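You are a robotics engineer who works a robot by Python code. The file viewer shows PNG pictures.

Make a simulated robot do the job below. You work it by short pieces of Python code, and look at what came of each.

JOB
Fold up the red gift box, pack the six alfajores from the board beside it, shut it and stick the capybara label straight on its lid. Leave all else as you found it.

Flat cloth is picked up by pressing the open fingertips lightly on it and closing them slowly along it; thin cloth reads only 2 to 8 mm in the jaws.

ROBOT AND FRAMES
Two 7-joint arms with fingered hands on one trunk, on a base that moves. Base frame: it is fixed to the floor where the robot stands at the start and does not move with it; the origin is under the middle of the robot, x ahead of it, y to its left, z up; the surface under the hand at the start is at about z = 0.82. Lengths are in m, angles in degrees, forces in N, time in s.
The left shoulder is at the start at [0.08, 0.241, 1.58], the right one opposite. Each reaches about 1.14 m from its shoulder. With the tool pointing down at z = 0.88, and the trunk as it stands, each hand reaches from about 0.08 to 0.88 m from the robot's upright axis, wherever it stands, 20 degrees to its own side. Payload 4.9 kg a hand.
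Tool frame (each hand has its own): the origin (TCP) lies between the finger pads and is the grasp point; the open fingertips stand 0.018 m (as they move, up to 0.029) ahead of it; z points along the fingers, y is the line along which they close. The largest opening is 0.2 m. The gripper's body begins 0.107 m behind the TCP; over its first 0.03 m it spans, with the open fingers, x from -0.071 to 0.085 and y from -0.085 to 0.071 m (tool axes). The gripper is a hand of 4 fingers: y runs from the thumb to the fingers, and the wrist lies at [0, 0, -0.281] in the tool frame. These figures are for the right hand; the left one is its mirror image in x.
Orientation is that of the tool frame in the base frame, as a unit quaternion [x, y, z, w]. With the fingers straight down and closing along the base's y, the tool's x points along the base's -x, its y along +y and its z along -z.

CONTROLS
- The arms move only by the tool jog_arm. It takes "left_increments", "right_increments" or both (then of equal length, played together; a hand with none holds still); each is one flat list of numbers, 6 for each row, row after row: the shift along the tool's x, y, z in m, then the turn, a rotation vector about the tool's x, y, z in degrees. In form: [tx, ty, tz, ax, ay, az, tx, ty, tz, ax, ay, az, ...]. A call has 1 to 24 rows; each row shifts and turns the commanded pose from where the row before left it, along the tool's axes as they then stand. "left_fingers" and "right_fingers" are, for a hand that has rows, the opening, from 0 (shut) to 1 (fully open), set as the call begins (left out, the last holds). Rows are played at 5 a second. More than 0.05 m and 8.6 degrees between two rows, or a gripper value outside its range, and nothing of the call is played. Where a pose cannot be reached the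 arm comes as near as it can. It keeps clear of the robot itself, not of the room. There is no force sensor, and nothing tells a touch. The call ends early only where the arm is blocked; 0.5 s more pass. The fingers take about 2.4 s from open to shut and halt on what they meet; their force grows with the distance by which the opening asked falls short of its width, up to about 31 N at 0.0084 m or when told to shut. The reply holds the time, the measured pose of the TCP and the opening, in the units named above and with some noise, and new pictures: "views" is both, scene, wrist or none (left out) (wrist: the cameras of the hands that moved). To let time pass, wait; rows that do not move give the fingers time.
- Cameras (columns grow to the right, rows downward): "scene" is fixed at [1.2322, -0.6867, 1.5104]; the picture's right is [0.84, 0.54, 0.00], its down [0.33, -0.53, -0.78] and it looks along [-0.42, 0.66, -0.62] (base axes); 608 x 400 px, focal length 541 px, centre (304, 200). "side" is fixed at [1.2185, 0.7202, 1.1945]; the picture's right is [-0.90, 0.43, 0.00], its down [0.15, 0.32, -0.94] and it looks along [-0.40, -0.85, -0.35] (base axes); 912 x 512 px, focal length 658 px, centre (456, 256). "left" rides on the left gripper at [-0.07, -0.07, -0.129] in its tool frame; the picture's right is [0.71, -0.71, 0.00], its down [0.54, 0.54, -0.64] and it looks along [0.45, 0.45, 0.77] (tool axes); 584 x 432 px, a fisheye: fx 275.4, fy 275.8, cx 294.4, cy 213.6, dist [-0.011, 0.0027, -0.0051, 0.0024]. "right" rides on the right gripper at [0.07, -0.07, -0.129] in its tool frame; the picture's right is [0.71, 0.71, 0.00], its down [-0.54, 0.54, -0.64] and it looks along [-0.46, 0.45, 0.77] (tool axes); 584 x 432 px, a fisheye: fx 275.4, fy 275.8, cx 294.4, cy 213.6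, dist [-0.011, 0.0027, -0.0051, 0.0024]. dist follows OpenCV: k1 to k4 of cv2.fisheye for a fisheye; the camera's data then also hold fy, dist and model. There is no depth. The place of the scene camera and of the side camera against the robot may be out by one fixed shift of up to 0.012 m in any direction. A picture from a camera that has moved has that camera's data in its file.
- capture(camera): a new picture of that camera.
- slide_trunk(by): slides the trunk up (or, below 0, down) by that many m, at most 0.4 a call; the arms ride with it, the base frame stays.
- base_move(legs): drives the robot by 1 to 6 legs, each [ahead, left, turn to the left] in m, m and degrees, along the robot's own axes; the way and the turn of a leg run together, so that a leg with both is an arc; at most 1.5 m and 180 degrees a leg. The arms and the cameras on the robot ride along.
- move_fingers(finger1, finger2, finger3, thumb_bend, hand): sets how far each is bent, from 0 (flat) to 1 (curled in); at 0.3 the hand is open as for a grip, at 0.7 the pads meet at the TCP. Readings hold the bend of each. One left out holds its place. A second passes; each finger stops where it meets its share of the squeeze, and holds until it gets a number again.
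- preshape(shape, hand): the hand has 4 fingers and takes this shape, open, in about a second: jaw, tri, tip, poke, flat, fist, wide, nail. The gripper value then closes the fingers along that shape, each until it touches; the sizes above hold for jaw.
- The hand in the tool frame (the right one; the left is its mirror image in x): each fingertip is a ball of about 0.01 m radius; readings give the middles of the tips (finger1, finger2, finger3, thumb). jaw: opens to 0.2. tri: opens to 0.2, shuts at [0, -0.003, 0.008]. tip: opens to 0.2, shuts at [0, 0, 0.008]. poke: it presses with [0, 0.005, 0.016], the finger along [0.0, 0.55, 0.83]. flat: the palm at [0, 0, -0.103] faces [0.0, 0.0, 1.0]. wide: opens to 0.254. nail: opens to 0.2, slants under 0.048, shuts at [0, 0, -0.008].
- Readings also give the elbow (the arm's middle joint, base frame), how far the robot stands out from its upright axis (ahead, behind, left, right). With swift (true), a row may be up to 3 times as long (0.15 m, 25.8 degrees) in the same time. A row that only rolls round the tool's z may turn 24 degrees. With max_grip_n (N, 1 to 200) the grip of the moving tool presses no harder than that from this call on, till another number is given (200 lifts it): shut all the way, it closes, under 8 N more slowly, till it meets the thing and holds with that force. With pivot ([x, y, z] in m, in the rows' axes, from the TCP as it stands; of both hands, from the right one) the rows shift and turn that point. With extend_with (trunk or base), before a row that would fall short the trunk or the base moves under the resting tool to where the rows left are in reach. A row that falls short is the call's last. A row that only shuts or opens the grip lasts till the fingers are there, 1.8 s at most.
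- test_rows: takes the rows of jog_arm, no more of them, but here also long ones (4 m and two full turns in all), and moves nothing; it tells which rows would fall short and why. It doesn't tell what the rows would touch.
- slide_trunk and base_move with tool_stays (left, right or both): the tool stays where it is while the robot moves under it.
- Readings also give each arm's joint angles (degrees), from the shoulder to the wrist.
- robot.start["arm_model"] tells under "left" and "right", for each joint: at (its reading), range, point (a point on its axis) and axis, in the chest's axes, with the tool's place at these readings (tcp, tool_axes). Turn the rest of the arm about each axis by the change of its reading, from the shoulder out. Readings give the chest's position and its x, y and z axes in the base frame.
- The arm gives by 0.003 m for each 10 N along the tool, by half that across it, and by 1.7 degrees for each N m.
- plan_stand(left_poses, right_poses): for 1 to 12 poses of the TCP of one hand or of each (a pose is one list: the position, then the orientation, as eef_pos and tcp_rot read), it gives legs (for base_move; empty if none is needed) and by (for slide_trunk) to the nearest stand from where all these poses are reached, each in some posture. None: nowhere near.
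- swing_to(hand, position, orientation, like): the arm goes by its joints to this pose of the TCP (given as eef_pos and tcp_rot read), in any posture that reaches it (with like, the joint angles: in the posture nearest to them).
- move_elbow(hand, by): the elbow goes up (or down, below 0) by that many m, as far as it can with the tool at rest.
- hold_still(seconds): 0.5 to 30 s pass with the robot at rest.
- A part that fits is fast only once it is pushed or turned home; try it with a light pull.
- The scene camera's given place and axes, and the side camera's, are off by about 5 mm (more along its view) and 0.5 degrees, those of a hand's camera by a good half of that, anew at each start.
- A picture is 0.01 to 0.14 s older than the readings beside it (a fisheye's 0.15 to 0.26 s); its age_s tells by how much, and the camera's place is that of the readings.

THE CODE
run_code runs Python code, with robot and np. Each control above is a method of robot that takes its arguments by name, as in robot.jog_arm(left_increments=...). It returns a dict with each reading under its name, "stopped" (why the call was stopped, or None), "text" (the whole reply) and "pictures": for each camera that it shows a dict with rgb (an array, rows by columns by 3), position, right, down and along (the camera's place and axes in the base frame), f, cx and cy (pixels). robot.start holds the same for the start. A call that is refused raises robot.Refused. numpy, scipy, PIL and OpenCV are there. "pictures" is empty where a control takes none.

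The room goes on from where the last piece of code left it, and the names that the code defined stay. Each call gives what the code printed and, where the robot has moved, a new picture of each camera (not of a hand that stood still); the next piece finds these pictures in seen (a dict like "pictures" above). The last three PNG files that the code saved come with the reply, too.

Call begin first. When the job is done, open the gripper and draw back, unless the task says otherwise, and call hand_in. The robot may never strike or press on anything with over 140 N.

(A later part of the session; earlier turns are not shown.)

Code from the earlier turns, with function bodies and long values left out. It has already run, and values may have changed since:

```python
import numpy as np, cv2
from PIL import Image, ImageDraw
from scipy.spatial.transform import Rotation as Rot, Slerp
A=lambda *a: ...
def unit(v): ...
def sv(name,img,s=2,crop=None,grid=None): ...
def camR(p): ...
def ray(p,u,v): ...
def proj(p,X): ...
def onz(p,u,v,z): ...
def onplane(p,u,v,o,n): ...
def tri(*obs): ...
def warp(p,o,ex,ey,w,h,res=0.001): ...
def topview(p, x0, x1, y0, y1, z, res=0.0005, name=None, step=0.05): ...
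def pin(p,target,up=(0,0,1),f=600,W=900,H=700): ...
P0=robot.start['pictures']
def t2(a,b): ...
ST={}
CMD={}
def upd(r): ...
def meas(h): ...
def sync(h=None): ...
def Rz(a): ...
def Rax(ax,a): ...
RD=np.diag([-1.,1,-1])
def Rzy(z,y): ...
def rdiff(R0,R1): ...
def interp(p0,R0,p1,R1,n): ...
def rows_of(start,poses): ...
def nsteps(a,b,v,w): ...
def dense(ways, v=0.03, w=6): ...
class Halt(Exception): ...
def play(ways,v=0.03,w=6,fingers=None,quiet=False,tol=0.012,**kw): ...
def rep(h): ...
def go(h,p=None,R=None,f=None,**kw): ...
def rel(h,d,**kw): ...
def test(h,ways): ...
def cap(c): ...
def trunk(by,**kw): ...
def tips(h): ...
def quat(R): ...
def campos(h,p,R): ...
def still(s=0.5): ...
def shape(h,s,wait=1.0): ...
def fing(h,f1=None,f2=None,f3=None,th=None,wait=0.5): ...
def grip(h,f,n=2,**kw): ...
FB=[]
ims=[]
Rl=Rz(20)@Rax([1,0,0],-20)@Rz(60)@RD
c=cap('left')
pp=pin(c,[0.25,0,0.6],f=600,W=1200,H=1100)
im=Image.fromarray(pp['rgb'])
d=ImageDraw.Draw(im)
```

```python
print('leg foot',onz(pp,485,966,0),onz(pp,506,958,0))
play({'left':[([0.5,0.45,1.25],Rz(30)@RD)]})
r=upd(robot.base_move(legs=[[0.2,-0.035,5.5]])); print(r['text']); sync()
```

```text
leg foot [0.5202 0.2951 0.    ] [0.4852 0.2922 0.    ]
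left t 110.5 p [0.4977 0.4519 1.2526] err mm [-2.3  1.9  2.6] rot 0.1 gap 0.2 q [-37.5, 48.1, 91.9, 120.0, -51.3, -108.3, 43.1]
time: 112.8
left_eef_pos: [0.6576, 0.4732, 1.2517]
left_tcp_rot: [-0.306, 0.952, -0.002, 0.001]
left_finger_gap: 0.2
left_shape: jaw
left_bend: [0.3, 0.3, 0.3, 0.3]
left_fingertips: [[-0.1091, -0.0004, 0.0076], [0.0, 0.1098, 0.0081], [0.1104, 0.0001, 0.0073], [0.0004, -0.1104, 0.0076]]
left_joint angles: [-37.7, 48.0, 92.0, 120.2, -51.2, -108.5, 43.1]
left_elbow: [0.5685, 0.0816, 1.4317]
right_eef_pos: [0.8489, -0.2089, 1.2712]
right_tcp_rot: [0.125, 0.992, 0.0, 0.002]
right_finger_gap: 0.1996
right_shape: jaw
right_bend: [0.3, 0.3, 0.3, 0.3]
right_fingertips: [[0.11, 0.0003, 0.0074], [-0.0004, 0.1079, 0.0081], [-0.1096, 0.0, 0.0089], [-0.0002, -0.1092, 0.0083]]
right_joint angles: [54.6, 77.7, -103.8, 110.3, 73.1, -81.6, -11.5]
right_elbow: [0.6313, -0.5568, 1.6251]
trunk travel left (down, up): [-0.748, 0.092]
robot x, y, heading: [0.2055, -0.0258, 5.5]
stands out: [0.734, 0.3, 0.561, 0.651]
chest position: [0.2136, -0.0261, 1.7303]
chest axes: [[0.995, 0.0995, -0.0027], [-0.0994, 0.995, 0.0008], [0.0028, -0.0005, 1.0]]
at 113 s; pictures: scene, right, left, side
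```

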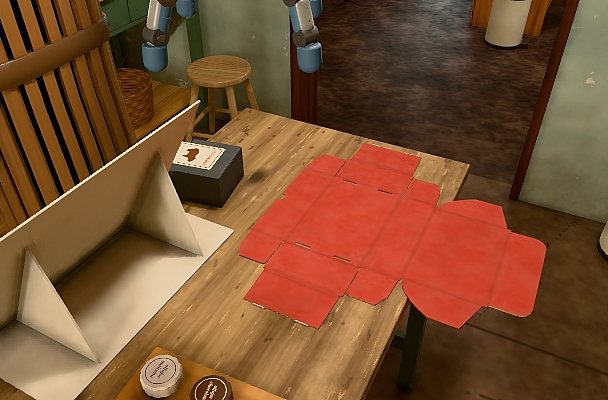

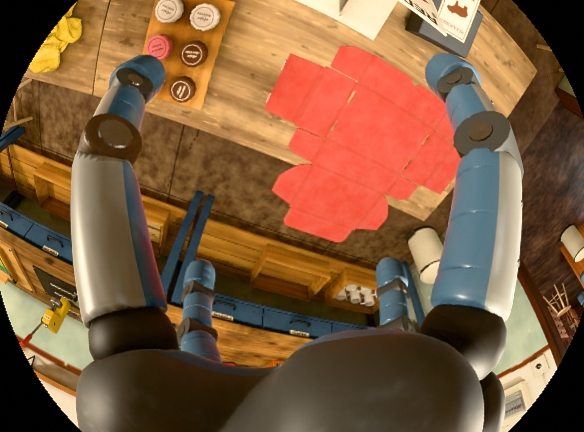

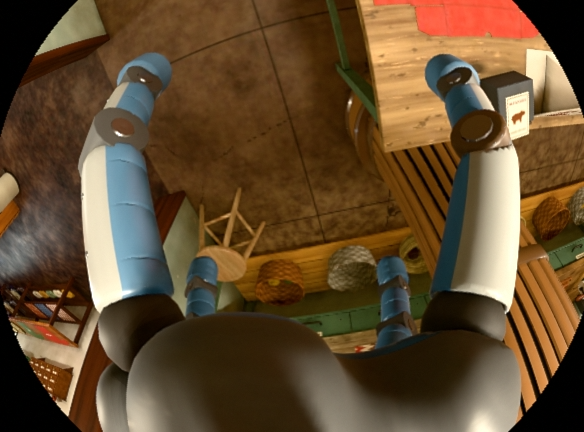

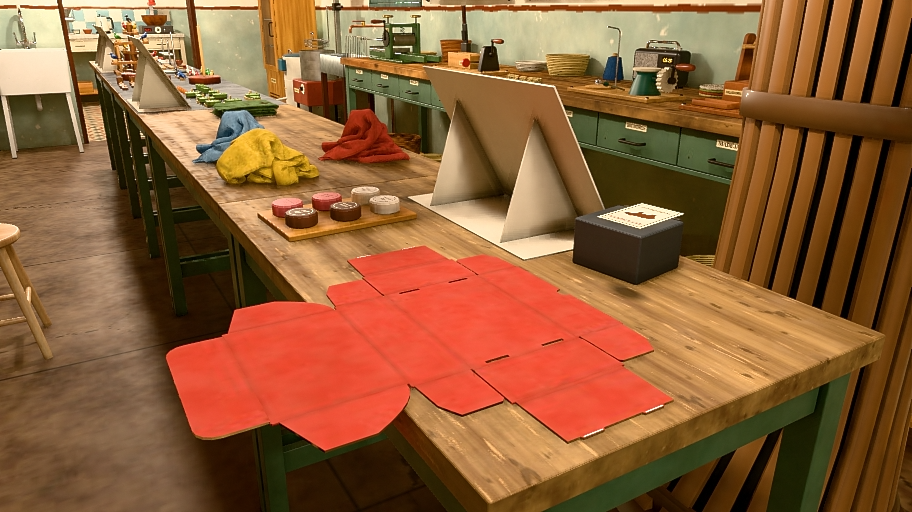

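```python
open('/workdir/lib3.py','w').write('''
from scipy.optimize import least_squares
AM=robot.start['arm_model']
def chest(): 
    return A(ST['chest position']),A(ST['chest axes']).T
def fk(h,q,ch=None):
    m=AM[h]; R=np.eye(3); t=np.zeros(3); pts=[]
    for i in range(7):
        p=A(m['point'][i]); pts.append(R@p+t)
        Ri=Rot.from_rotvec(unit(m['axis'][i])*np.radians(q[i]-m['at'][i])).as_matrix()
        t=t+R@(p-Ri@p); R=R@Ri
    cp,cR=ch or chest()
    T=A(m['tool_axes']).T
    return cp+cR@(R@A(m['tcp'])+t),cR@R@T,[cp+cR@p for p in pts]
def ik(h,p,R,q0,ch=None,wq=0.0005,margin=4):
    lo,hi=A(AM[h]['range']).T
    def res(q):
        P,Q,_=fk(h,q,ch)
        return np.r_[P-A(p),0.3*Rot.from_matrix(Q@R.T).as_rotvec(),wq*np.radians(q-A(q0))]
    s=least_squares(res,np.clip(q0,lo+margin+.1,hi-margin-.1),bounds=(lo+margin,hi-margin))
    return s.x,np.linalg.norm(s.fun[:6])
def iks(h,p,R,n=25,ch=None):
    lo,hi=A(AM[h]['range']).T; out=[]; rs=np.random.RandomState(0)
    for i in range(n):
        q,e=ik(h,p,R,lo+(hi-lo)*rs.rand(7),ch)
        if e<0.002: out.append(q)
    return out
def swing(h,p,R,like=None):
    kw=dict(hand=h,position=[float(x) for x in p],orientation=quat(R))
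    if like is not None: kw['like']=[float(x) for x in like]
    r=upd(robot.swing_to(**kw)); still(); sync(h); print(r['stopped']); rep(h); print('elbow',ST[h+'_elbow'])
def still(s=0.5): return upd(robot.hold_still(seconds=s))
def shape(h,s,wait=1.0):
    upd(robot.preshape(shape=s,hand=h))
    if wait: still(wait)
def fing(h,f1=None,f2=None,f3=None,th=None,wait=0.5):
    kw={k:float(v) for k,v in dict(finger1=f1,finger2=f2,finger3=f3,thumb_bend=th).items() if v is not None}
    r=upd(robot.move_fingers(hand=h,**kw))
    if wait: still(wait)
    return r
def grip(h,f,n=2,**kw):
    return upd(robot.jog_arm(**{h+'_increments':[0.]*6*n,h+'_fingers':float(f)},**kw))
def fix(h):
    # in free air: remove the offset between my idea of the commanded pose and the measured one
    tg=CMD[h]; ps=[];qs=[]
    for i in range(2):
        still(0.5); ps.append(A(ST[h+'_eef_pos'])); qs.append(ST[h+'_tcp_rot'])
    CMD[h]=(np.mean(ps,0),Rot.from_quat(qs).mean().as_matrix())
    go(h,tg[0],tg[1],quiet=True); still(0.5); rep(h)
def bend(r): return 0.3+(0.11-r)/0.25
''')
exec(open('/workdir/lib3.py').read())
for h in ['left','right']:
    P,Q,pts=fk(h,ST[h+'_joint angles']); print(P-meas(h)[0],rdiff(Q,meas(h)[1]),pts[3],ST[h+'_elbow'])
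for q in iks('left',[0.8,0.25,1.15],Rz(5.5+90)@RD): print(q.round(0),fk('left',q)[2][3])
```

```text
[-0.0068 -0.0006  0.0042] 0.19393067274913947 [0.5651 0.0811 1.4309] [0.5685, 0.0816, 1.4317]
[-0.007  -0.0019  0.0036] 0.3073927451436415 [ 0.6259 -0.5592  1.6261] [0.6313, -0.5568, 1.6251]
[-33.  98. 143. 100.  90.  37. -63.] [0.6694 0.0358 1.761 ]
[  33.   94. -136.  100.  -95.   44.   67.] [0.628  0.481  1.7293]
[-49.  22.  60. 100. 160. 110. -16.] [0.4213 0.1189 1.3236]
[ -47.   20.   55.  100.  -18. -111.  166.] [0.4183 0.1314 1.3195]
[  41.   20.  -55.  100.   18. -111. -162.] [0.4078 0.3273 1.3195]
[-57.  62. 105. 100. -59. -82. 131.] [ 0.5341 -0.0587  1.5093]
[  41.   20.  -55.  100.   18. -111. -162.] [0.4078 0.3273 1.3195]
[  41.   20.  -55.  100.   18. -111. -162.] [0.4078 0.3273 1.3195]
[  44.   22.  -59.  100. -160.  110.   21.] [0.4096 0.3401 1.3236]
[ -47.   20.   55.  100.  -18. -111.  166.] [0.4182 0.1315 1.3195]
[-57.  64. 107. 100. 119.  80. -50.] [ 0.5426 -0.0615  1.5241]
[-57.  64. 107. 100. -61. -79. 130.] [ 0.5437 -0.062   1.5262]
[  41.   20.  -55.  100.   18. -111. -162.] [0.4078 0.3273 1.3195]
at 113 s; pictures: none, as the robot has not moved
```

```python
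YAW=5.5
def RY(a): return Rz(YAW+a)@RD
qs=iks('left',[0.8,0.3,1.15],RY(180),40)
for q in qs:
    e=fk('left',q)[2][3]
    if e[1]>0.35: print(q.round(0),e)
q,e=ik('left',[0.8,0.3,1.15],RY(180),[55,70,-100,100,-70,-80,0]); print(q,e)
q,e=ik('left',[0.8,0.3,1.15],RY(180),[55,70,-100,100,70,-80,0]); print(q,e)
```

```text
[  39.   92. -134.   99.  -95.   46.  151.] [0.5991 0.5175 1.7212]
[  55.   68. -110.   99.   65.  -75.  -38.] [0.4992 0.5584 1.5529]
[  33.   98. -143.   99.   91.  -37.  -29.] [0.6265 0.4814 1.7611]
[  46.   85. -125.   99.   78.  -56.  -31.] [0.5645 0.5467 1.667 ]
[  47.   83. -123.   99.   76.  -59.  -32.] [0.5566 0.5512 1.6539]
[  33.   98. -143.   99.  -89.   37.  151.] [0.6268 0.4809 1.7613]
[  33.   98. -143.   99.   91.  -37.  -29.] [0.6267 0.4811 1.7613]
[  59.1603   39.0067  -84.5609   99.1334   39.6676 -100.5821  -57.7724] 2.3529370261085924e-06
[  53.447    70.9942 -112.3229   99.1293   66.7097  -72.4161  -37.1028] 8.397588920797609e-07
at 113 s; pictures: none, as the robot has not moved
```

```python
swing('left',[0.8,0.35,1.2],RY(180),like=[55,68,-110,99,65,-75,-38])
SV=[]
def snap(h,store=SV):
    still(0.5); c=cap(h); c['hand']=h; c['tool']=meas(h); store.append(c); return c
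for p,a in [([0.8,0.25,1.1],180),([0.78,0.2,0.98],180),([0.85,0.2,0.97],135),([0.92,0.15,0.97],90),([0.8,0.1,0.97],225)]:
    go('left',p,RY(a)); snap('left'); print(ST['left_elbow'])
go('left',[0.8,0.38,1.15],RY(180))
sv('a.png',np.vstack([np.hstack([c['rgb'] for c in SV[0:3]]),np.hstack([c['rgb'] for c in SV[2:5]])]),1)
```

```text
None
left t 124.3 p [0.8009 0.3508 1.2003] err mm [0. 0. 0.] rot 0.0 gap 0.2 q [60.9, 71.0, -106.3, 103.8, 67.2, -79.3, -42.3]
elbow [0.4695, 0.5932, 1.572]
left t 125.9 p [0.796  0.2457 1.0998] err mm [-4.  -4.3 -0.2] rot 0.3 gap 0.2 q [50.7, 62.4, -111.3, 97.6, 58.2, -75.0, -33.6]
[0.5113, 0.526, 1.5092]
left t 128.0 p [0.7785 0.1964 0.9798] err mm [-1.5 -3.6 -0.2] rot 0.3 gap 0.2 q [44.4, 53.0, -115.1, 84.9, 51.3, -67.0, -32.8]
[0.5164, 0.4654, 1.4485]
left t 130.6 p [0.8473 0.1983 0.9702] err mm [-2.7 -1.7  0.2] rot 0.5 gap 0.2 q [32.4, 58.7, -115.4, 70.8, 64.0, -59.1, -82.2]
[0.5835, 0.4233, 1.4819]
left t 133.8 p [0.9172 0.149  0.97  ] err mm [-2.8 -1.   0. ] rot 0.5 gap 0.2 q [17.5, 59.7, -111.0, 53.3, 74.5, -56.7, -134.1]
[0.6289, 0.3394, 1.4879]
left t 139.3 p [0.7996 0.1001 0.9695] err mm [-0.4  0.1 -0.5] rot 0.2 gap 0.2 q [32.0, 46.3, -104.5, 77.4, 47.4, -71.0, 13.6]
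[0.5398, 0.3829, 1.4175]
left t 142.7 p [0.7986 0.3822 1.1508] err mm [-1.4  2.2  0.8] rot 0.5 gap 0.2 q [60.9, 72.3, -112.5, 98.6, 67.6, -71.4, -45.7]
at 143 s; pictures: scene, left, side, a.png
```

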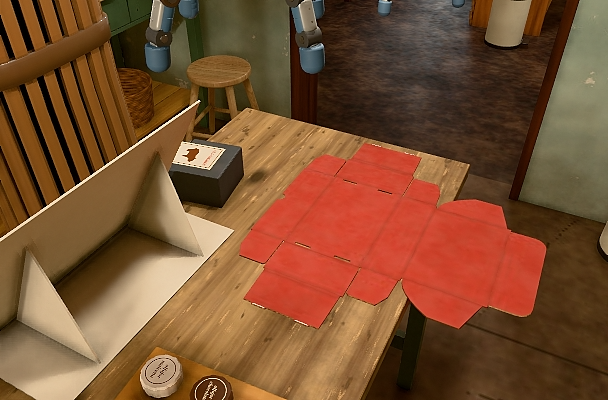

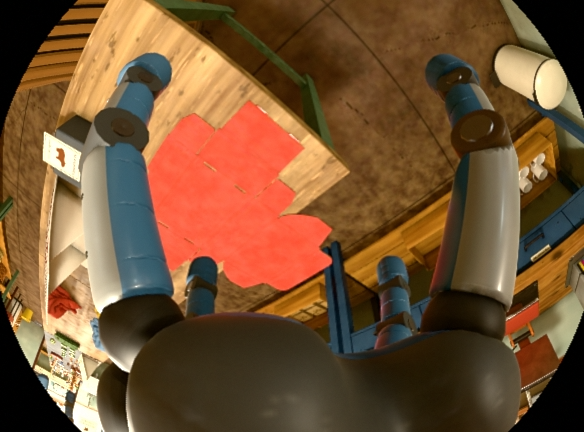

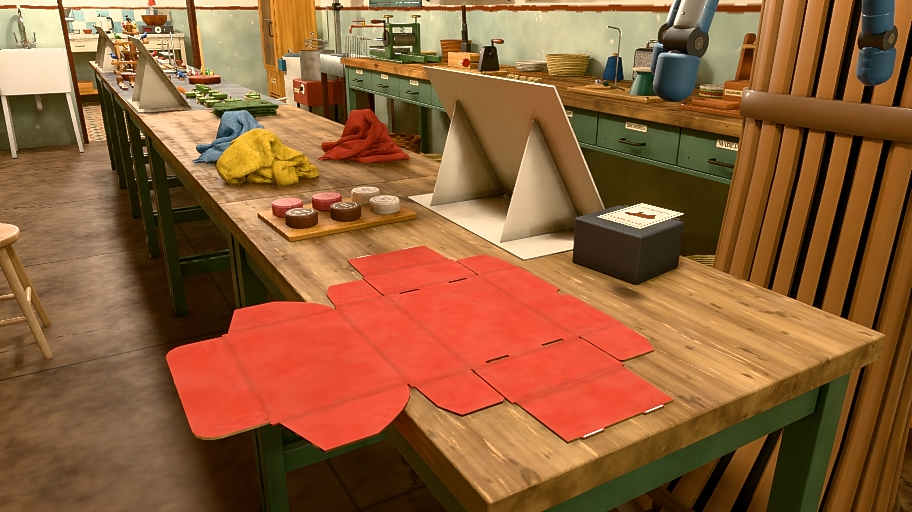

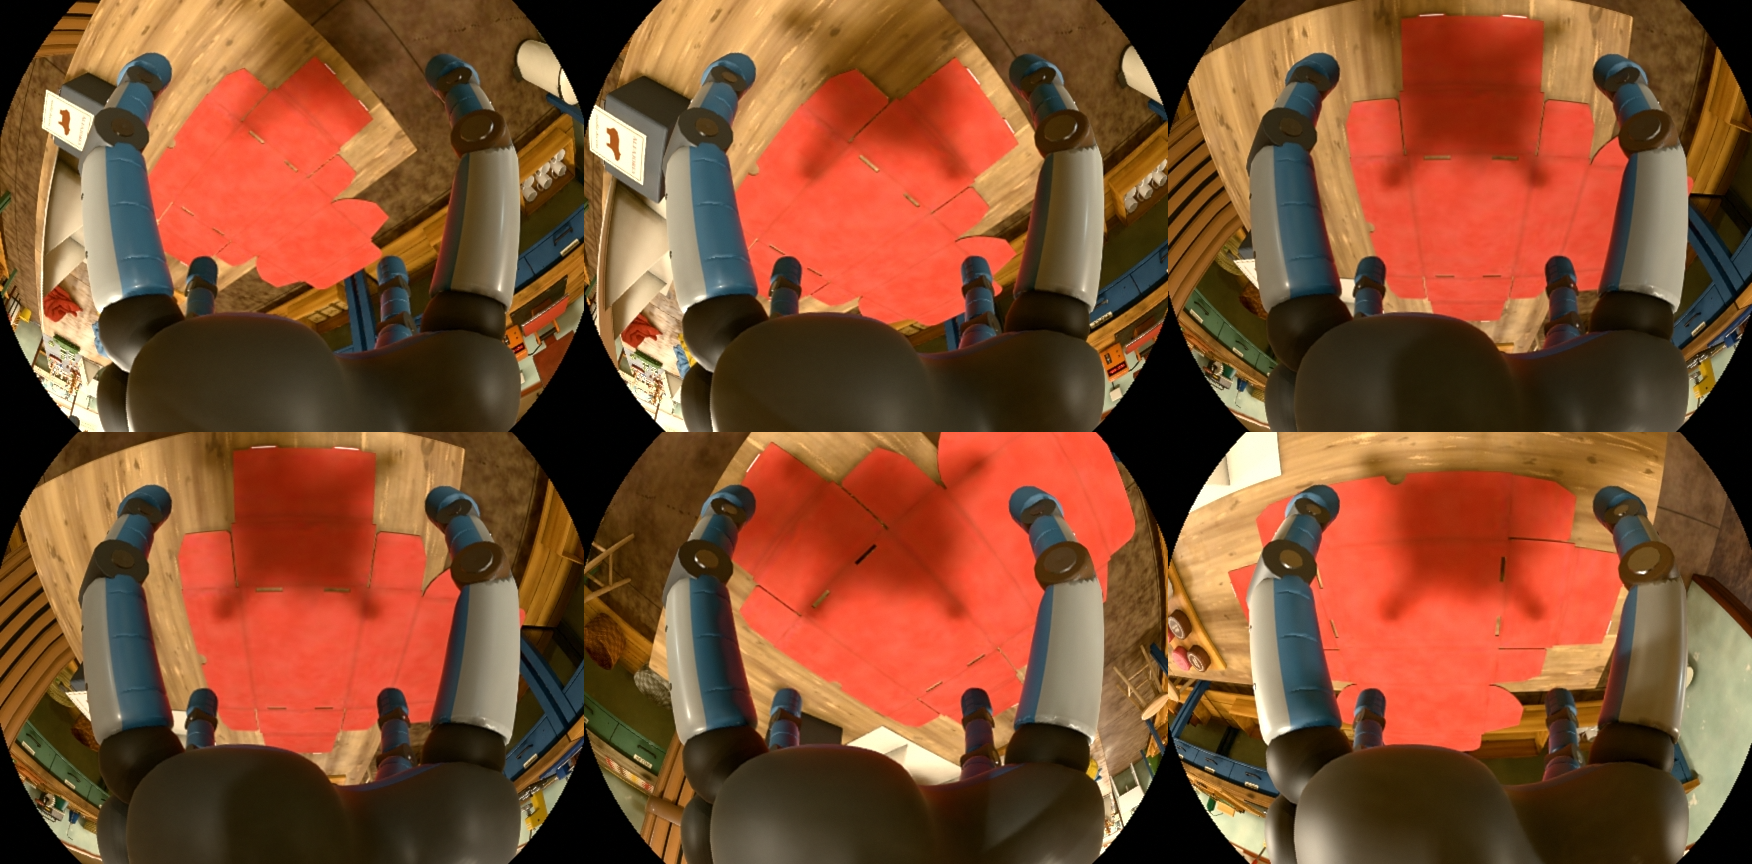

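```python
go('right',[0.86,-0.15,1.15],RY(0)); fix('right')
for p,a in [([0.86,-0.12,1.1],0),([0.86,-0.08,0.98],0),([0.88,-0.1,0.97],45),([0.92,-0.05,0.97],90),([0.83,0.02,0.97],-45),([0.92,-0.3,1.0],-45),([0.92,-0.42,1.0],-45),([0.92,-0.45,1.0],20)]:
    go('right',p,RY(a)); snap('right'); rep('right'); print(ST['right_elbow'])
go('right',[0.88,-0.3,1.2],RY(0))
sv('a.png',np.vstack([np.hstack([c['rgb'] for c in SV[5:8]]),np.hstack([c['rgb'] for c in SV[8:11]]),np.hstack([c['rgb'] for c in SV[10:13]])]),1)
```

```text
right t 144.7 p [ 0.8599 -0.1529  1.1513] err mm [-0.1 -2.9  1.3] rot 0.1 gap 0.1996 q [45.6, 70.5, -110.9, 98.3, 66.5, -73.4, -29.8]
right t 146.9 p [ 0.8617 -0.1487  1.1485] err mm [ 1.7  1.3 -1.5] rot 0.2 gap 0.1996 q [45.2, 70.3, -110.8, 98.1, 66.4, -73.4, -29.6]
right t 147.8 p [ 0.8592 -0.1209  1.0983] err mm [-0.8 -0.9 -1.7] rot 0.2 gap 0.1996 q [40.8, 66.3, -112.3, 92.0, 63.7, -70.5, -29.1]
right t 148.3 p [ 0.8613 -0.1196  1.0979] err mm [ 1.3  0.4 -2.1] rot 0.2 gap 0.1996 q [40.8, 66.3, -112.3, 92.0, 63.7, -70.4, -29.2]
[0.6675, -0.4574, 1.5372]
right t 149.8 p [ 0.8604 -0.0775  0.977 ] err mm [ 0.4  2.5 -3. ] rot 0.2 gap 0.1996 q [30.8, 57.0, -113.2, 73.6, 60.8, -61.9, -32.4]
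right t 150.3 p [ 0.8604 -0.0778  0.9773] err mm [ 0.4  2.2 -2.7] rot 0.2 gap 0.1996 q [30.9, 57.0, -113.3, 73.7, 60.6, -61.8, -32.3]
[0.661, -0.3773, 1.4718]
right t 152.2 p [ 0.8826 -0.0959  0.967 ] err mm [ 2.6  4.1 -3. ] rot 0.7 gap 0.1996 q [28.1, 60.8, -118.4, 68.9, 67.9, -55.9, -80.0]
right t 152.7 p [ 0.8826 -0.0979  0.9678] err mm [ 2.6  2.1 -2.2] rot 0.5 gap 0.1996 q [28.3, 60.8, -118.4, 69.0, 67.9, -55.9, -79.9]
[0.6795, -0.3686, 1.494]
right t 154.8 p [ 0.9213 -0.0451  0.9676] err mm [ 1.3  4.9 -2.4] rot 0.3 gap 0.1996 q [16.9, 61.7, -116.5, 55.9, 77.4, -53.9, -130.1]
right t 155.3 p [ 0.9213 -0.0454  0.9678] err mm [ 1.3  4.6 -2.2] rot 0.3 gap 0.1996 q [16.9, 61.7, -116.5, 56.0, 77.3, -53.8, -129.9]
[0.6986, -0.2955, 1.5023]
right t 160.2 p [0.83   0.0224 0.9682] err mm [ 0.   2.4 -1.8] rot 0.4 gap 0.1996 q [20.2, 51.8, -105.9, 69.6, 56.1, -65.5, 17.8]
right t 160.7 p [0.8303 0.0224 0.968 ] err mm [ 0.3  2.4 -2. ] rot 0.4 gap 0.1996 q [20.2, 51.8, -105.9, 69.6, 56.2, -65.4, 17.6]
[0.6567, -0.3063, 1.4452]
right t 164.1 p [ 0.9226 -0.2976  0.9981] err mm [ 2.6  2.4 -1.9] rot 0.3 gap 0.1996 q [49.0, 59.9, -111.7, 69.7, 65.6, -61.7, -12.1]
right t 164.6 p [ 0.9226 -0.2975  0.9981] err mm [ 2.6  2.5 -1.9] rot 0.3 gap 0.1996 q [49.0, 59.9, -111.7, 69.7, 65.6, -61.7, -12.1]
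[0.6182, -0.4897, 1.4944]
right t 166.0 p [ 0.924  -0.4166  1.0011] err mm [4.  3.4 1.1] rot 0.3 gap 0.1996 q [56.7, 61.4, -112.0, 65.3, 69.7, -60.1, -25.1]
right t 166.5 p [ 0.9245 -0.4171  1.0012] err mm [4.5 2.9 1.2] rot 0.4 gap 0.1996 q [56.6, 61.4, -112.0, 65.2, 69.7, -60.1, -25.1]
[0.5875, -0.5311, 1.5008]
right t 169.0 p [ 0.9226 -0.445   0.997 ] err mm [ 2.6  5.  -3. ] rot 0.3 gap 0.1996 q [56.6, 64.8, -117.5, 63.7, 75.9, -55.6, -92.1]
right t 169.5 p [ 0.9227 -0.4446  0.9969] err mm [ 2.7  5.4 -3.1] rot 0.3 gap 0.1996 q [56.5, 64.8, -117.5, 63.7, 75.9, -55.7, -91.8]
[0.5929, -0.5427, 1.5216]
right t 171.8 p [ 0.8812 -0.294   1.1987] err mm [ 1.2  6.  -1.3] rot 0.5 gap 0.1996 q [58.5, 77.4, -111.0, 100.2, 72.6, -72.2, -43.1]
at 172 s; pictures: scene, right, side, a.png
```

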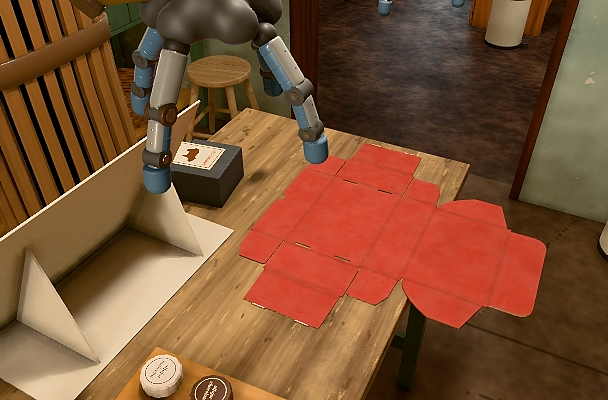

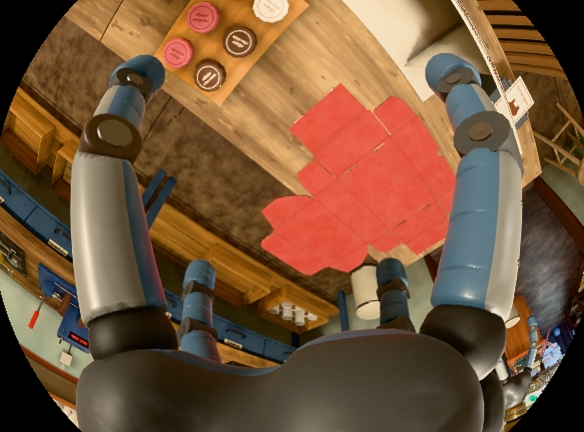

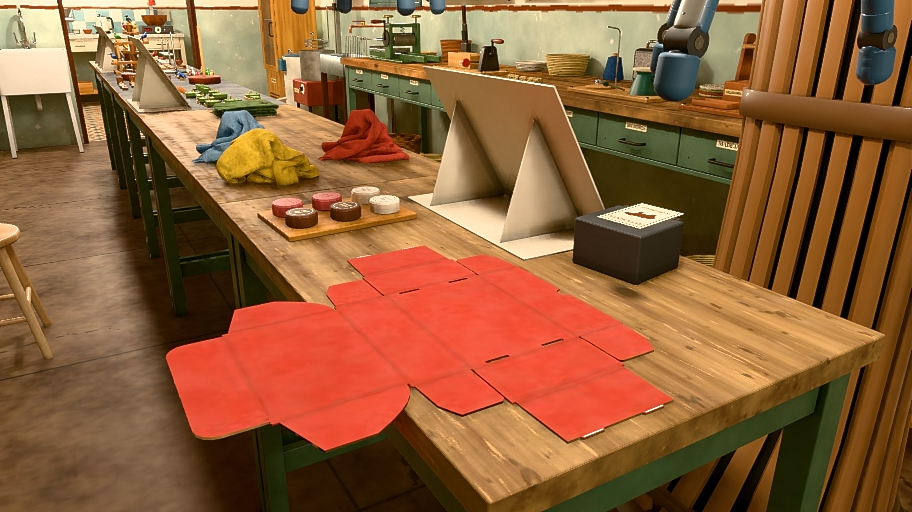

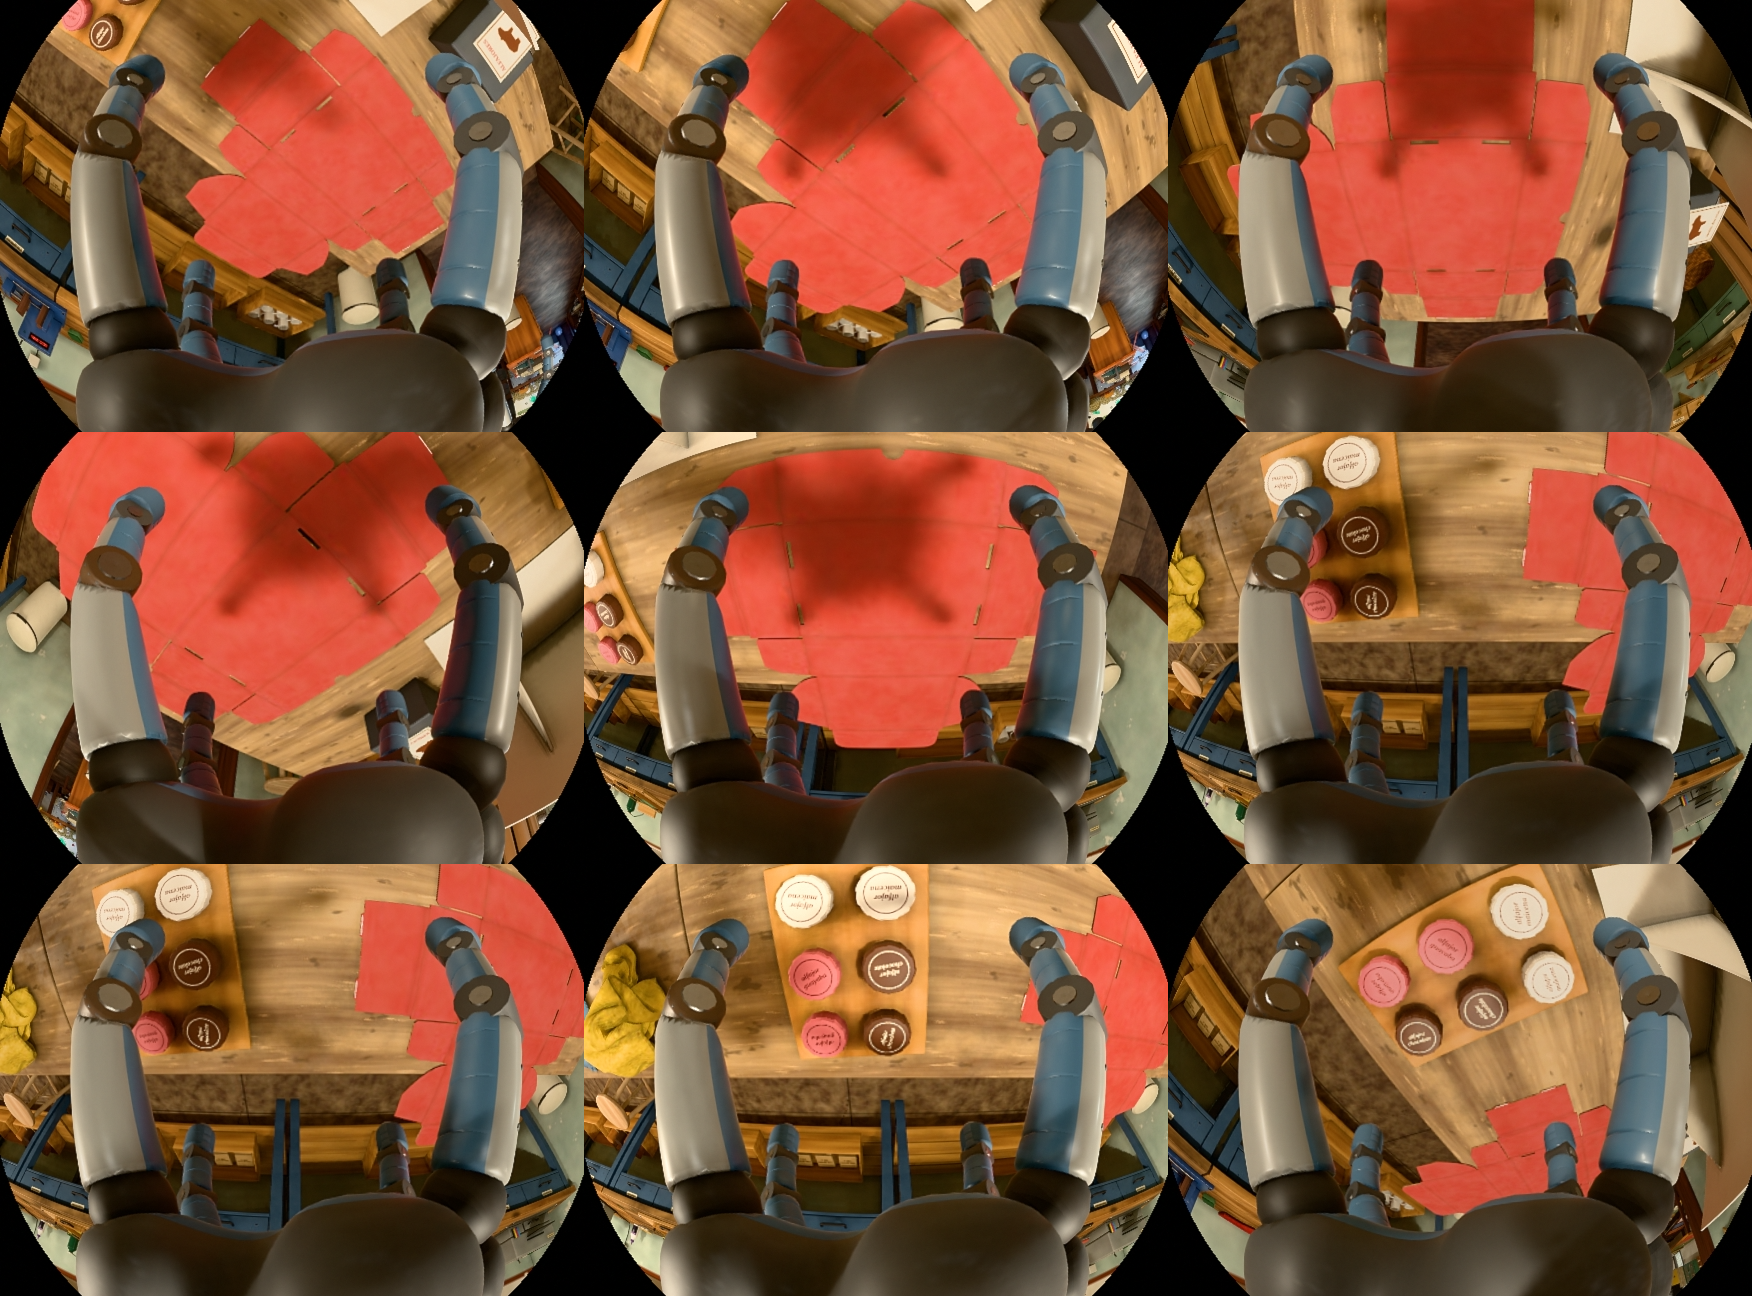

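```python
import pickle
def cp(c): return {k:v for k,v in c.items()}
FX=[cap('scene'),cap('side')]
FX[0]['hand']='scene'; FX[1]['hand']='side'
F0=[dict(P0['scene'],hand='scene'),dict(P0['side'],hand='side')]
# hand masks from pixels that stay alike
def handmask(h):
    m=np.zeros((432,584),np.uint8)
    poly=[[(55,432),(65,160),(100,60),(135,45),(172,60),(165,130),(150,200),(178,300),(178,250),(222,250),(228,345),(300,330),(372,320),(370,250),(415,250),(420,300),(445,170),(440,110),(418,75),(440,45),(480,55),(530,140),(535,432)]]
    cv2.fillPoly(m,[np.array(poly[0],np.int32)],255)
    if h=='left': cv2.fillPoly(m,[np.array([(130,305),(340,305),(340,432),(130,432)],np.int32)],255)
    yy,xx=np.mgrid[:432,:584]; m[np.hypot(xx-294,yy-213)>290]=255
    return m
views=SV+F0
x0,x1,y0,y1,res=0.42,1.26,-0.62,0.38,0.001
TV=[]
for c in views:
    g=warp(c,[x1,y1,0.826],[0,-1,0],[-1,0,0],y1-y0,x1-x0,res)
    ok=np.full(c['rgb'].shape[:2],255,np.uint8) if c['hand'] in('scene','side') else 255-handmask(c['hand'])
    m=warp(dict(c,rgb=ok),[x1,y1,0.826],[0,-1,0],[-1,0,0],y1-y0,x1-x0,res)>250
    us,vs=np.meshgrid(np.arange(m.shape[1]),np.arange(m.shape[0]))
    X=np.stack([x1-vs*res,y1-us*res,0*us+0.826],-1); dd=X-c['position']; dist=np.linalg.norm(dd,axis=-1)
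    gsd=dist/c['f']/np.abs(dd[...,2]/dist)
    m&=gsd<(0.0025 if c['hand'] in('left','right') else 0.006)
    gg=np.log(g[...,1].astype(np.float32)+20); gg=cv2.GaussianBlur(gg,(0,0),1.0)-cv2.GaussianBlur(gg,(0,0),7)
    TV.append((gg,m))
# table / blank region
reg=np.zeros_like(TV[0][1],np.uint8)
def px(x,y): return (int((y1-y)/res),int((x1-x)/res))
cv2.fillPoly(reg,[np.array([px(*p) for p in [(0.46,0.27),(1.0,0.33),(1.02,0.2),(1.08,0.27),(1.25,0.2),(1.25,-0.12),(1.04,-0.13),(1.05,-0.33),(0.76,-0.35),(0.72,-0.09),(0.66,0.1),(0.47,0.14)]],np.int32)],1)
W=14;Sr=14
tracks=[]; used=np.zeros_like(reg)
for i in [1,2,3,4,6,7,8,9,10,0,5]:
    gg,m=TV[i]; mm=cv2.erode(m.astype(np.uint8),np.ones((2*W+1,2*W+1)))*reg*(1-used)
    pts=cv2.goodFeaturesToTrack(gg,40,0.01,15,mask=mm,blockSize=9)
    if pts is None: continue
    for u,v in pts[:,0].astype(int):
        if min(u,v)<W+Sr or u>=gg.shape[1]-W-Sr or v>=gg.shape[0]-W-Sr: continue
        T=gg[v-W:v+W+1,u-W:u+W+1]; ob=[(i,proj(views[i],[x1-v*res,y1-u*res,0.826]))]
        for j,(g2,m2) in enumerate(TV):
            if j==i or not m2[v-W-3:v+W+4,u-W-3:u+W+4].all(): continue
            r=cv2.matchTemplate(g2[v-W-Sr:v+W+Sr+1,u-W-Sr:u+W+Sr+1],T,cv2.TM_CCOEFF_NORMED)
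            b,a=np.unravel_index(r.argmax(),r.shape)
            if r.max()<0.8 or min(a,b)<1 or max(a,b)>2*Sr-1: continue
            da=0.5*(r[b,a-1]-r[b,a+1])/(r[b,a-1]-2*r[b,a]+r[b,a+1]); db=0.5*(r[b-1,a]-r[b+1,a])/(r[b-1,a]-2*r[b,a]+r[b+1,a])
            ob.append((j,proj(views[j],[x1-(v+b+db-Sr)*res,y1-(u+a+da-Sr)*res,0.826])))
        if len(ob)>=3: tracks.append((A(x1-v*res,y1-u*res,0.826),ob)); cv2.circle(used,(int(u),int(v)),10,1,-1)
print(len(tracks),sum(len(t[1]) for t in tracks),np.bincount([j for t in tracks for j,_ in t[1]]))
names=['left','right','scene','side']
def corr(c,par):
    R=camR(c); R2=R@Rot.from_rotvec(par[3:]).as_matrix()
    return dict(c,position=c['position']+R@par[:3],right=R2[:,0],down=R2[:,1],along=R2[:,2])
oi=np.array([k for k,t in enumerate(tracks) for j,_ in t[1]]); oj=np.array([j for t in tracks for j,_ in t[1]]); ouv=np.array([uv for t in tracks for _,uv in t[1]])
def resid(x):
    par=x[:24].reshape(4,6); X=x[24:].reshape(-1,3); out=np.zeros_like(ouv)
    for j,c in enumerate(views):
        s=oj==j
        if s.any(): out[s]=proj(corr(c,par[names.index(c['hand'])]),X[oi[s]])-ouv[s]
    pr=par/np.array([[.003]*3+[.005]*3]*2+[[.008]*3+[.009]*3]*2)*0.5
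    return np.r_[out.ravel(),pr.ravel(),(X[:,2]-np.median(X[:,2]))/0.004*0.5]
x=np.r_[np.zeros(24),np.ravel([t[0] for t in tracks])]
s=least_squares(resid,x,loss='soft_l1',f_scale=0.6,x_scale=0.003,max_nfev=40)
print(np.median(np.abs(resid(x)[:ouv.size])),np.median(np.abs(s.fun[:ouv.size])))
CAL=dict(zip(names,s.x[:24].reshape(4,6))); print(CAL)
XP=s.x[24:].reshape(-1,3); print(np.percentile(XP[:,2],[10,25,50,75,90]))
for j in range(len(views)): print(j,np.median(np.abs(s.fun[:ouv.size].reshape(-1,2)[oj==j]),0) if (oj==j).any() else None)
```

```text
269 1281 [119 102  79  62  80 107  57  67  43  64  69  26  32 198 176]
1.3484296487016962 0.23067171717795532
{'left': array([-0.001 ,  0.0001, -0.002 , -0.0038, -0.0033, -0.0005]), 'right': array([-0.0006, -0.0053,  0.0011, -0.0109, -0.0006,  0.0074]), 'scene': array([0.0033, 0.0134, 0.0112, 0.0073, 0.0009, 0.0032]), 'side': array([-0.0019,  0.0075,  0.0041, -0.0023,  0.0013, -0.0078])}
[0.8161 0.8174 0.8183 0.8197 0.8205]
0 [0.2372 0.1897]
1 [0.6013 0.2505]
2 [0.2074 0.4927]
3 [0.1783 0.4779]
4 [0.3912 0.1761]
5 [0.2538 0.2315]
6 [0.2785 0.1905]
7 [0.1397 0.2066]
8 [0.2692 0.3631]
9 [0.2029 0.5771]
10 [0.1624 0.3374]
11 [0.1509 0.1223]
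12 [1.3171 0.1171]
13 [0.1647 0.1527]
14 [0.2659 0.1417]
at 172 s; pictures: none, as the robot has not moved
```

```python
def cal(c,name=None): return corr(c,CAL[name or c['hand']])
def cap(n):
    c=robot.capture(camera=n)['pictures'][n]; c=cal(c,n); c['hand']=n; return c
def look(h):
    still(0.5); return cap(h)
BX=dict(o=A(0.866,0.038,0.817),yaw=5.5)
def B(x,y,z=0): return BX['o']+Rz(BX['yaw'])@A(x,y,z)
def toB(p): return (A(p)-BX['o'])@Rz(BX['yaw'])
def boxview(c,x0,x1,y0,y1,z,res=0.0004,name=None,step=0.02,lines=None):
    R=Rz(BX['yaw'])
    img=warp(c,B(x1,y1,z),-R[:,1],-R[:,0],y1-y0,x1-x0,res)
    im=Image.fromarray(img); d=ImageDraw.Draw(im)
    for x in np.arange(np.ceil(x0/step)*step,x1,step):
        for y in np.arange(np.ceil(y0/step)*step,y1,step):
            u=(y1-y)/res; v=(x1-x)/res
            d.line([(u-2,v),(u+2,v)],fill=(0,255,255)); d.line([(u,v-2),(u,v+2)],fill=(0,255,255))
        d.text((2,(x1-x)/res-5),'%d'%round(x*1000),fill=(0,255,255))
    for y in np.arange(np.ceil(y0/step)*step,y1,step): d.text(((y1-y)/res-8,2),'%d'%round(y*1000),fill=(0,255,255))
    for L in lines or []: d.line([((y1-p[1])/res,(x1-p[0])/res) for p in L],fill=(255,255,0))
    if name: im.save(name)
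    return im
boxview(cal(SV[2]),-0.17,0.30,-0.05,0.30,0.003,0.0004,'a.png')
boxview(cal(SV[7]),-0.17,0.30,-0.30,0.05,0.003,0.0004,'b.png')
boxview(cal(F0[1]),-0.17,0.39,-0.30,0.30,0.003,0.0005,'c.png')
```

```text
at 172 s; pictures: a.png, b.png, c.png
```

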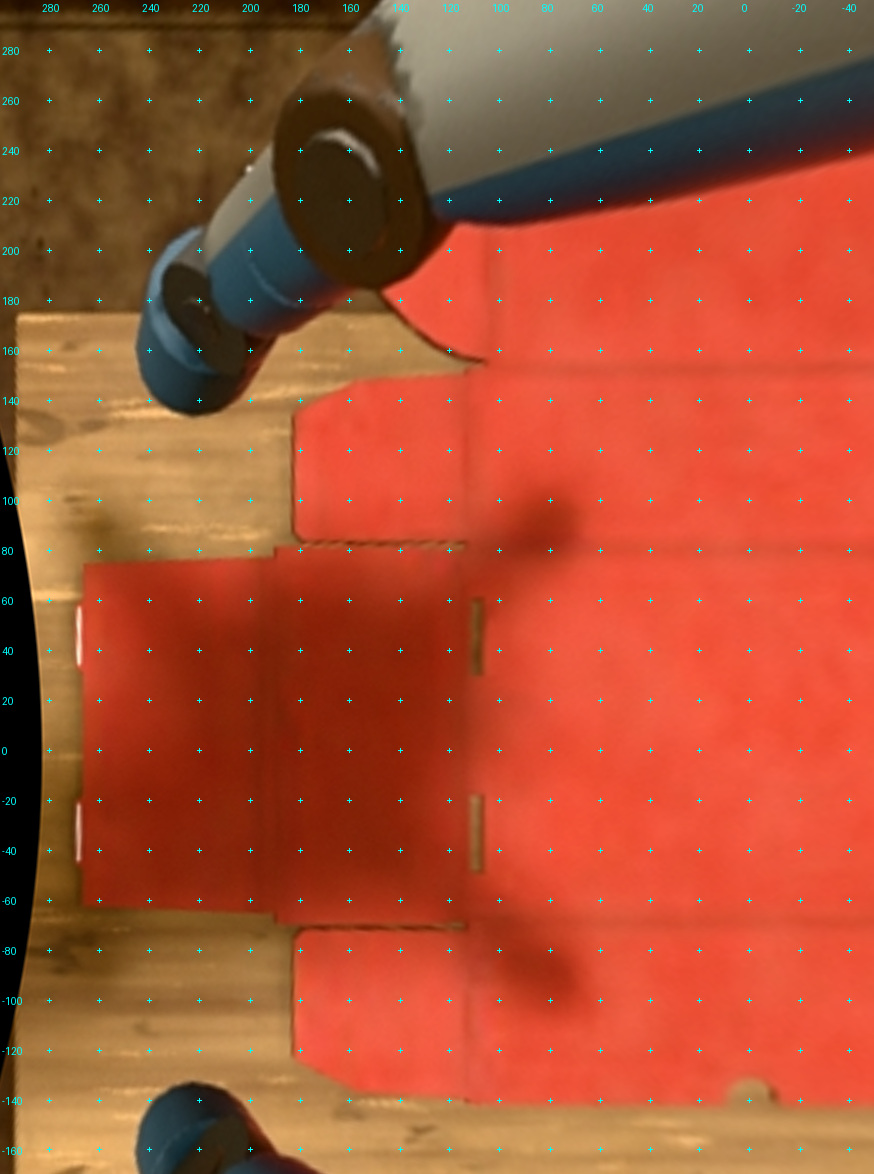

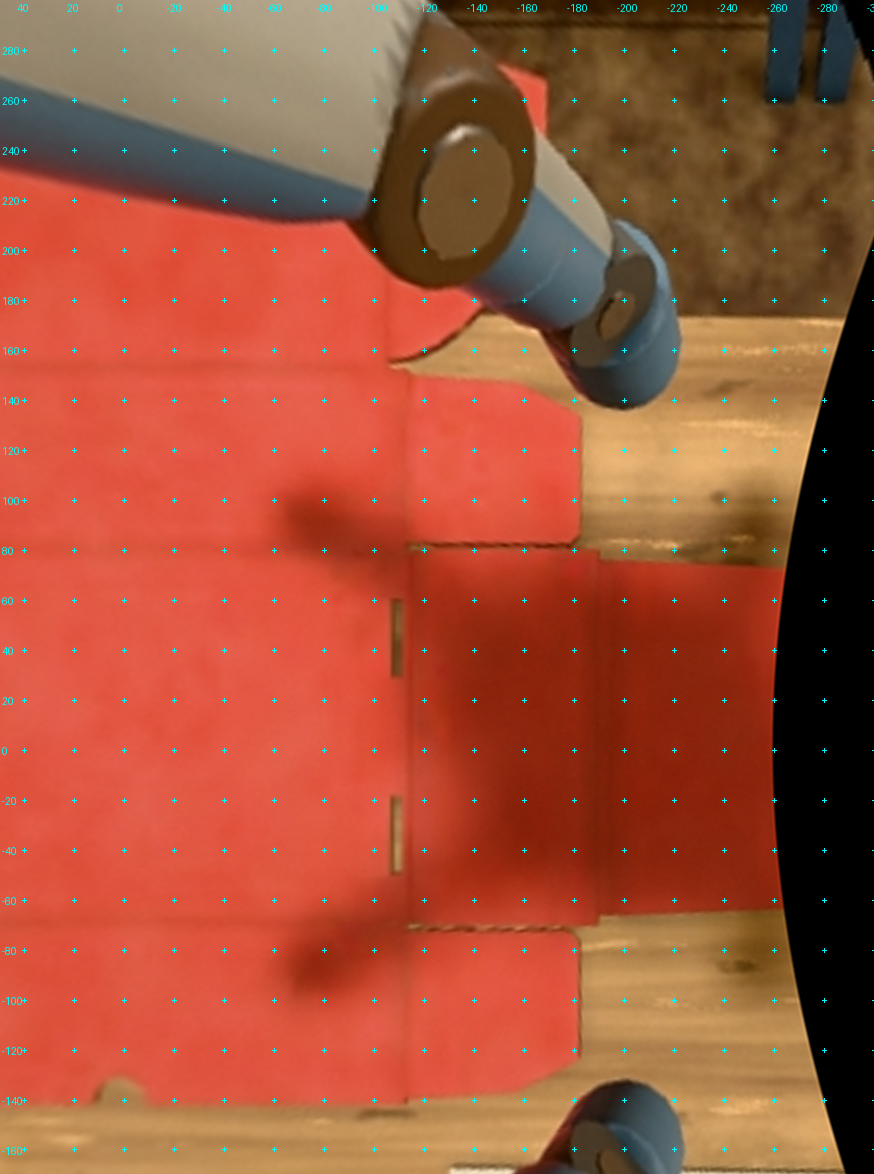

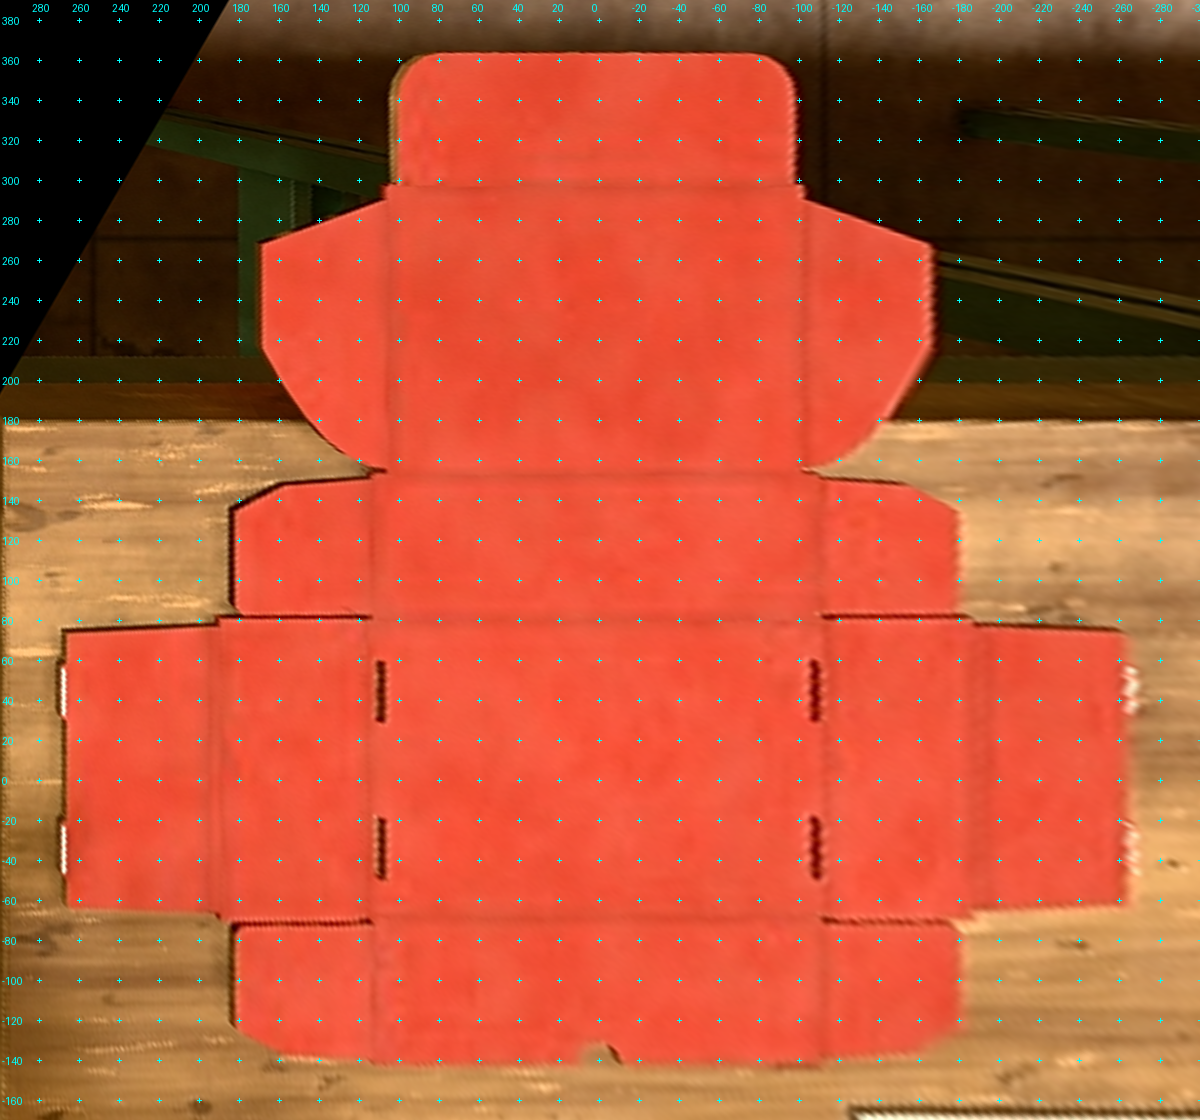

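```python
BX['o']=B(0.0055,0,0)
go('left',[0.98,0.36,1.0],RY(212)); fix('left')
ims=[];HP=[]
def shot():
    c=cap('side'); p,R=meas('left')
    im=warp(c,p-0.16*R[:,1]-0.2*R[:,2],R[:,1],R[:,2],0.32,0.24,0.0004)
    im=Image.fromarray(im); d=ImageDraw.Draw(im)
    for a in np.arange(-0.16,0.16,0.02):
        for b in np.arange(-0.2,0.04,0.02):
            u,v=(a+.16)/.0004,(b+.2)/.0004; d.line([(u-2,v),(u+2,v)],fill=(0,255,0)); d.line([(u,v-2),(u,v+2)],fill=(0,255,0))
    for t in (A(ST['left_fingertips'])[[1,3]]):
        u,v=(t[1]+.16)/.0004,(t[2]+.2)/.0004; d.ellipse([u-25,v-25,u+25,v+25],outline=(255,255,0))
    ims.append(np.array(im)); print(ST['left_fingertips'])
shape('left','tip'); shot()
grip('left',0.4,8); still(); shot()
grip('left',0.0,8); still(); shot()
shape('left','nail'); grip('left',0.24,10); still(); shot()
sv('a.png',np.vstack([np.hstack(ims[0:2]),np.hstack(ims[2:4])]),1)
```

```text
left t 174.6 p [0.9821 0.3619 0.9978] err mm [ 2.1  1.9 -2.2] rot 0.6 gap 0.2 q [23.1, 58.4, -95.5, 31.7, 75.8, -60.4, -44.5]
left t 176.8 p [0.9797 0.3599 1.0007] err mm [-0.3 -0.1  0.7] rot 0.5 gap 0.2 q [23.8, 58.4, -95.3, 32.8, 75.9, -61.0, -44.1]
[[-0.1458, -0.0004, -0.013], [0.0, 0.1098, 0.0081], [0.1458, -0.0006, -0.0133], [0.0004, -0.1104, 0.0076]]
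[[-0.1458, -0.0004, -0.013], [-0.0002, 0.0494, 0.0077], [0.1458, -0.0006, -0.0133], [-0.0001, -0.0496, 0.0072]]
[[-0.1161, 0.0001, 0.0066], [0.0007, 0.0061, 0.0085], [0.1147, 0.0002, 0.0059], [0.0003, -0.0062, 0.0067]]
[[-0.1395, 0.001, -0.0082], [0.0001, 0.0329, -0.0074], [0.1456, 0.0001, -0.0131], [-0.0004, -0.0342, -0.0081]]
at 195 s; pictures: scene, left, side, a.png
```

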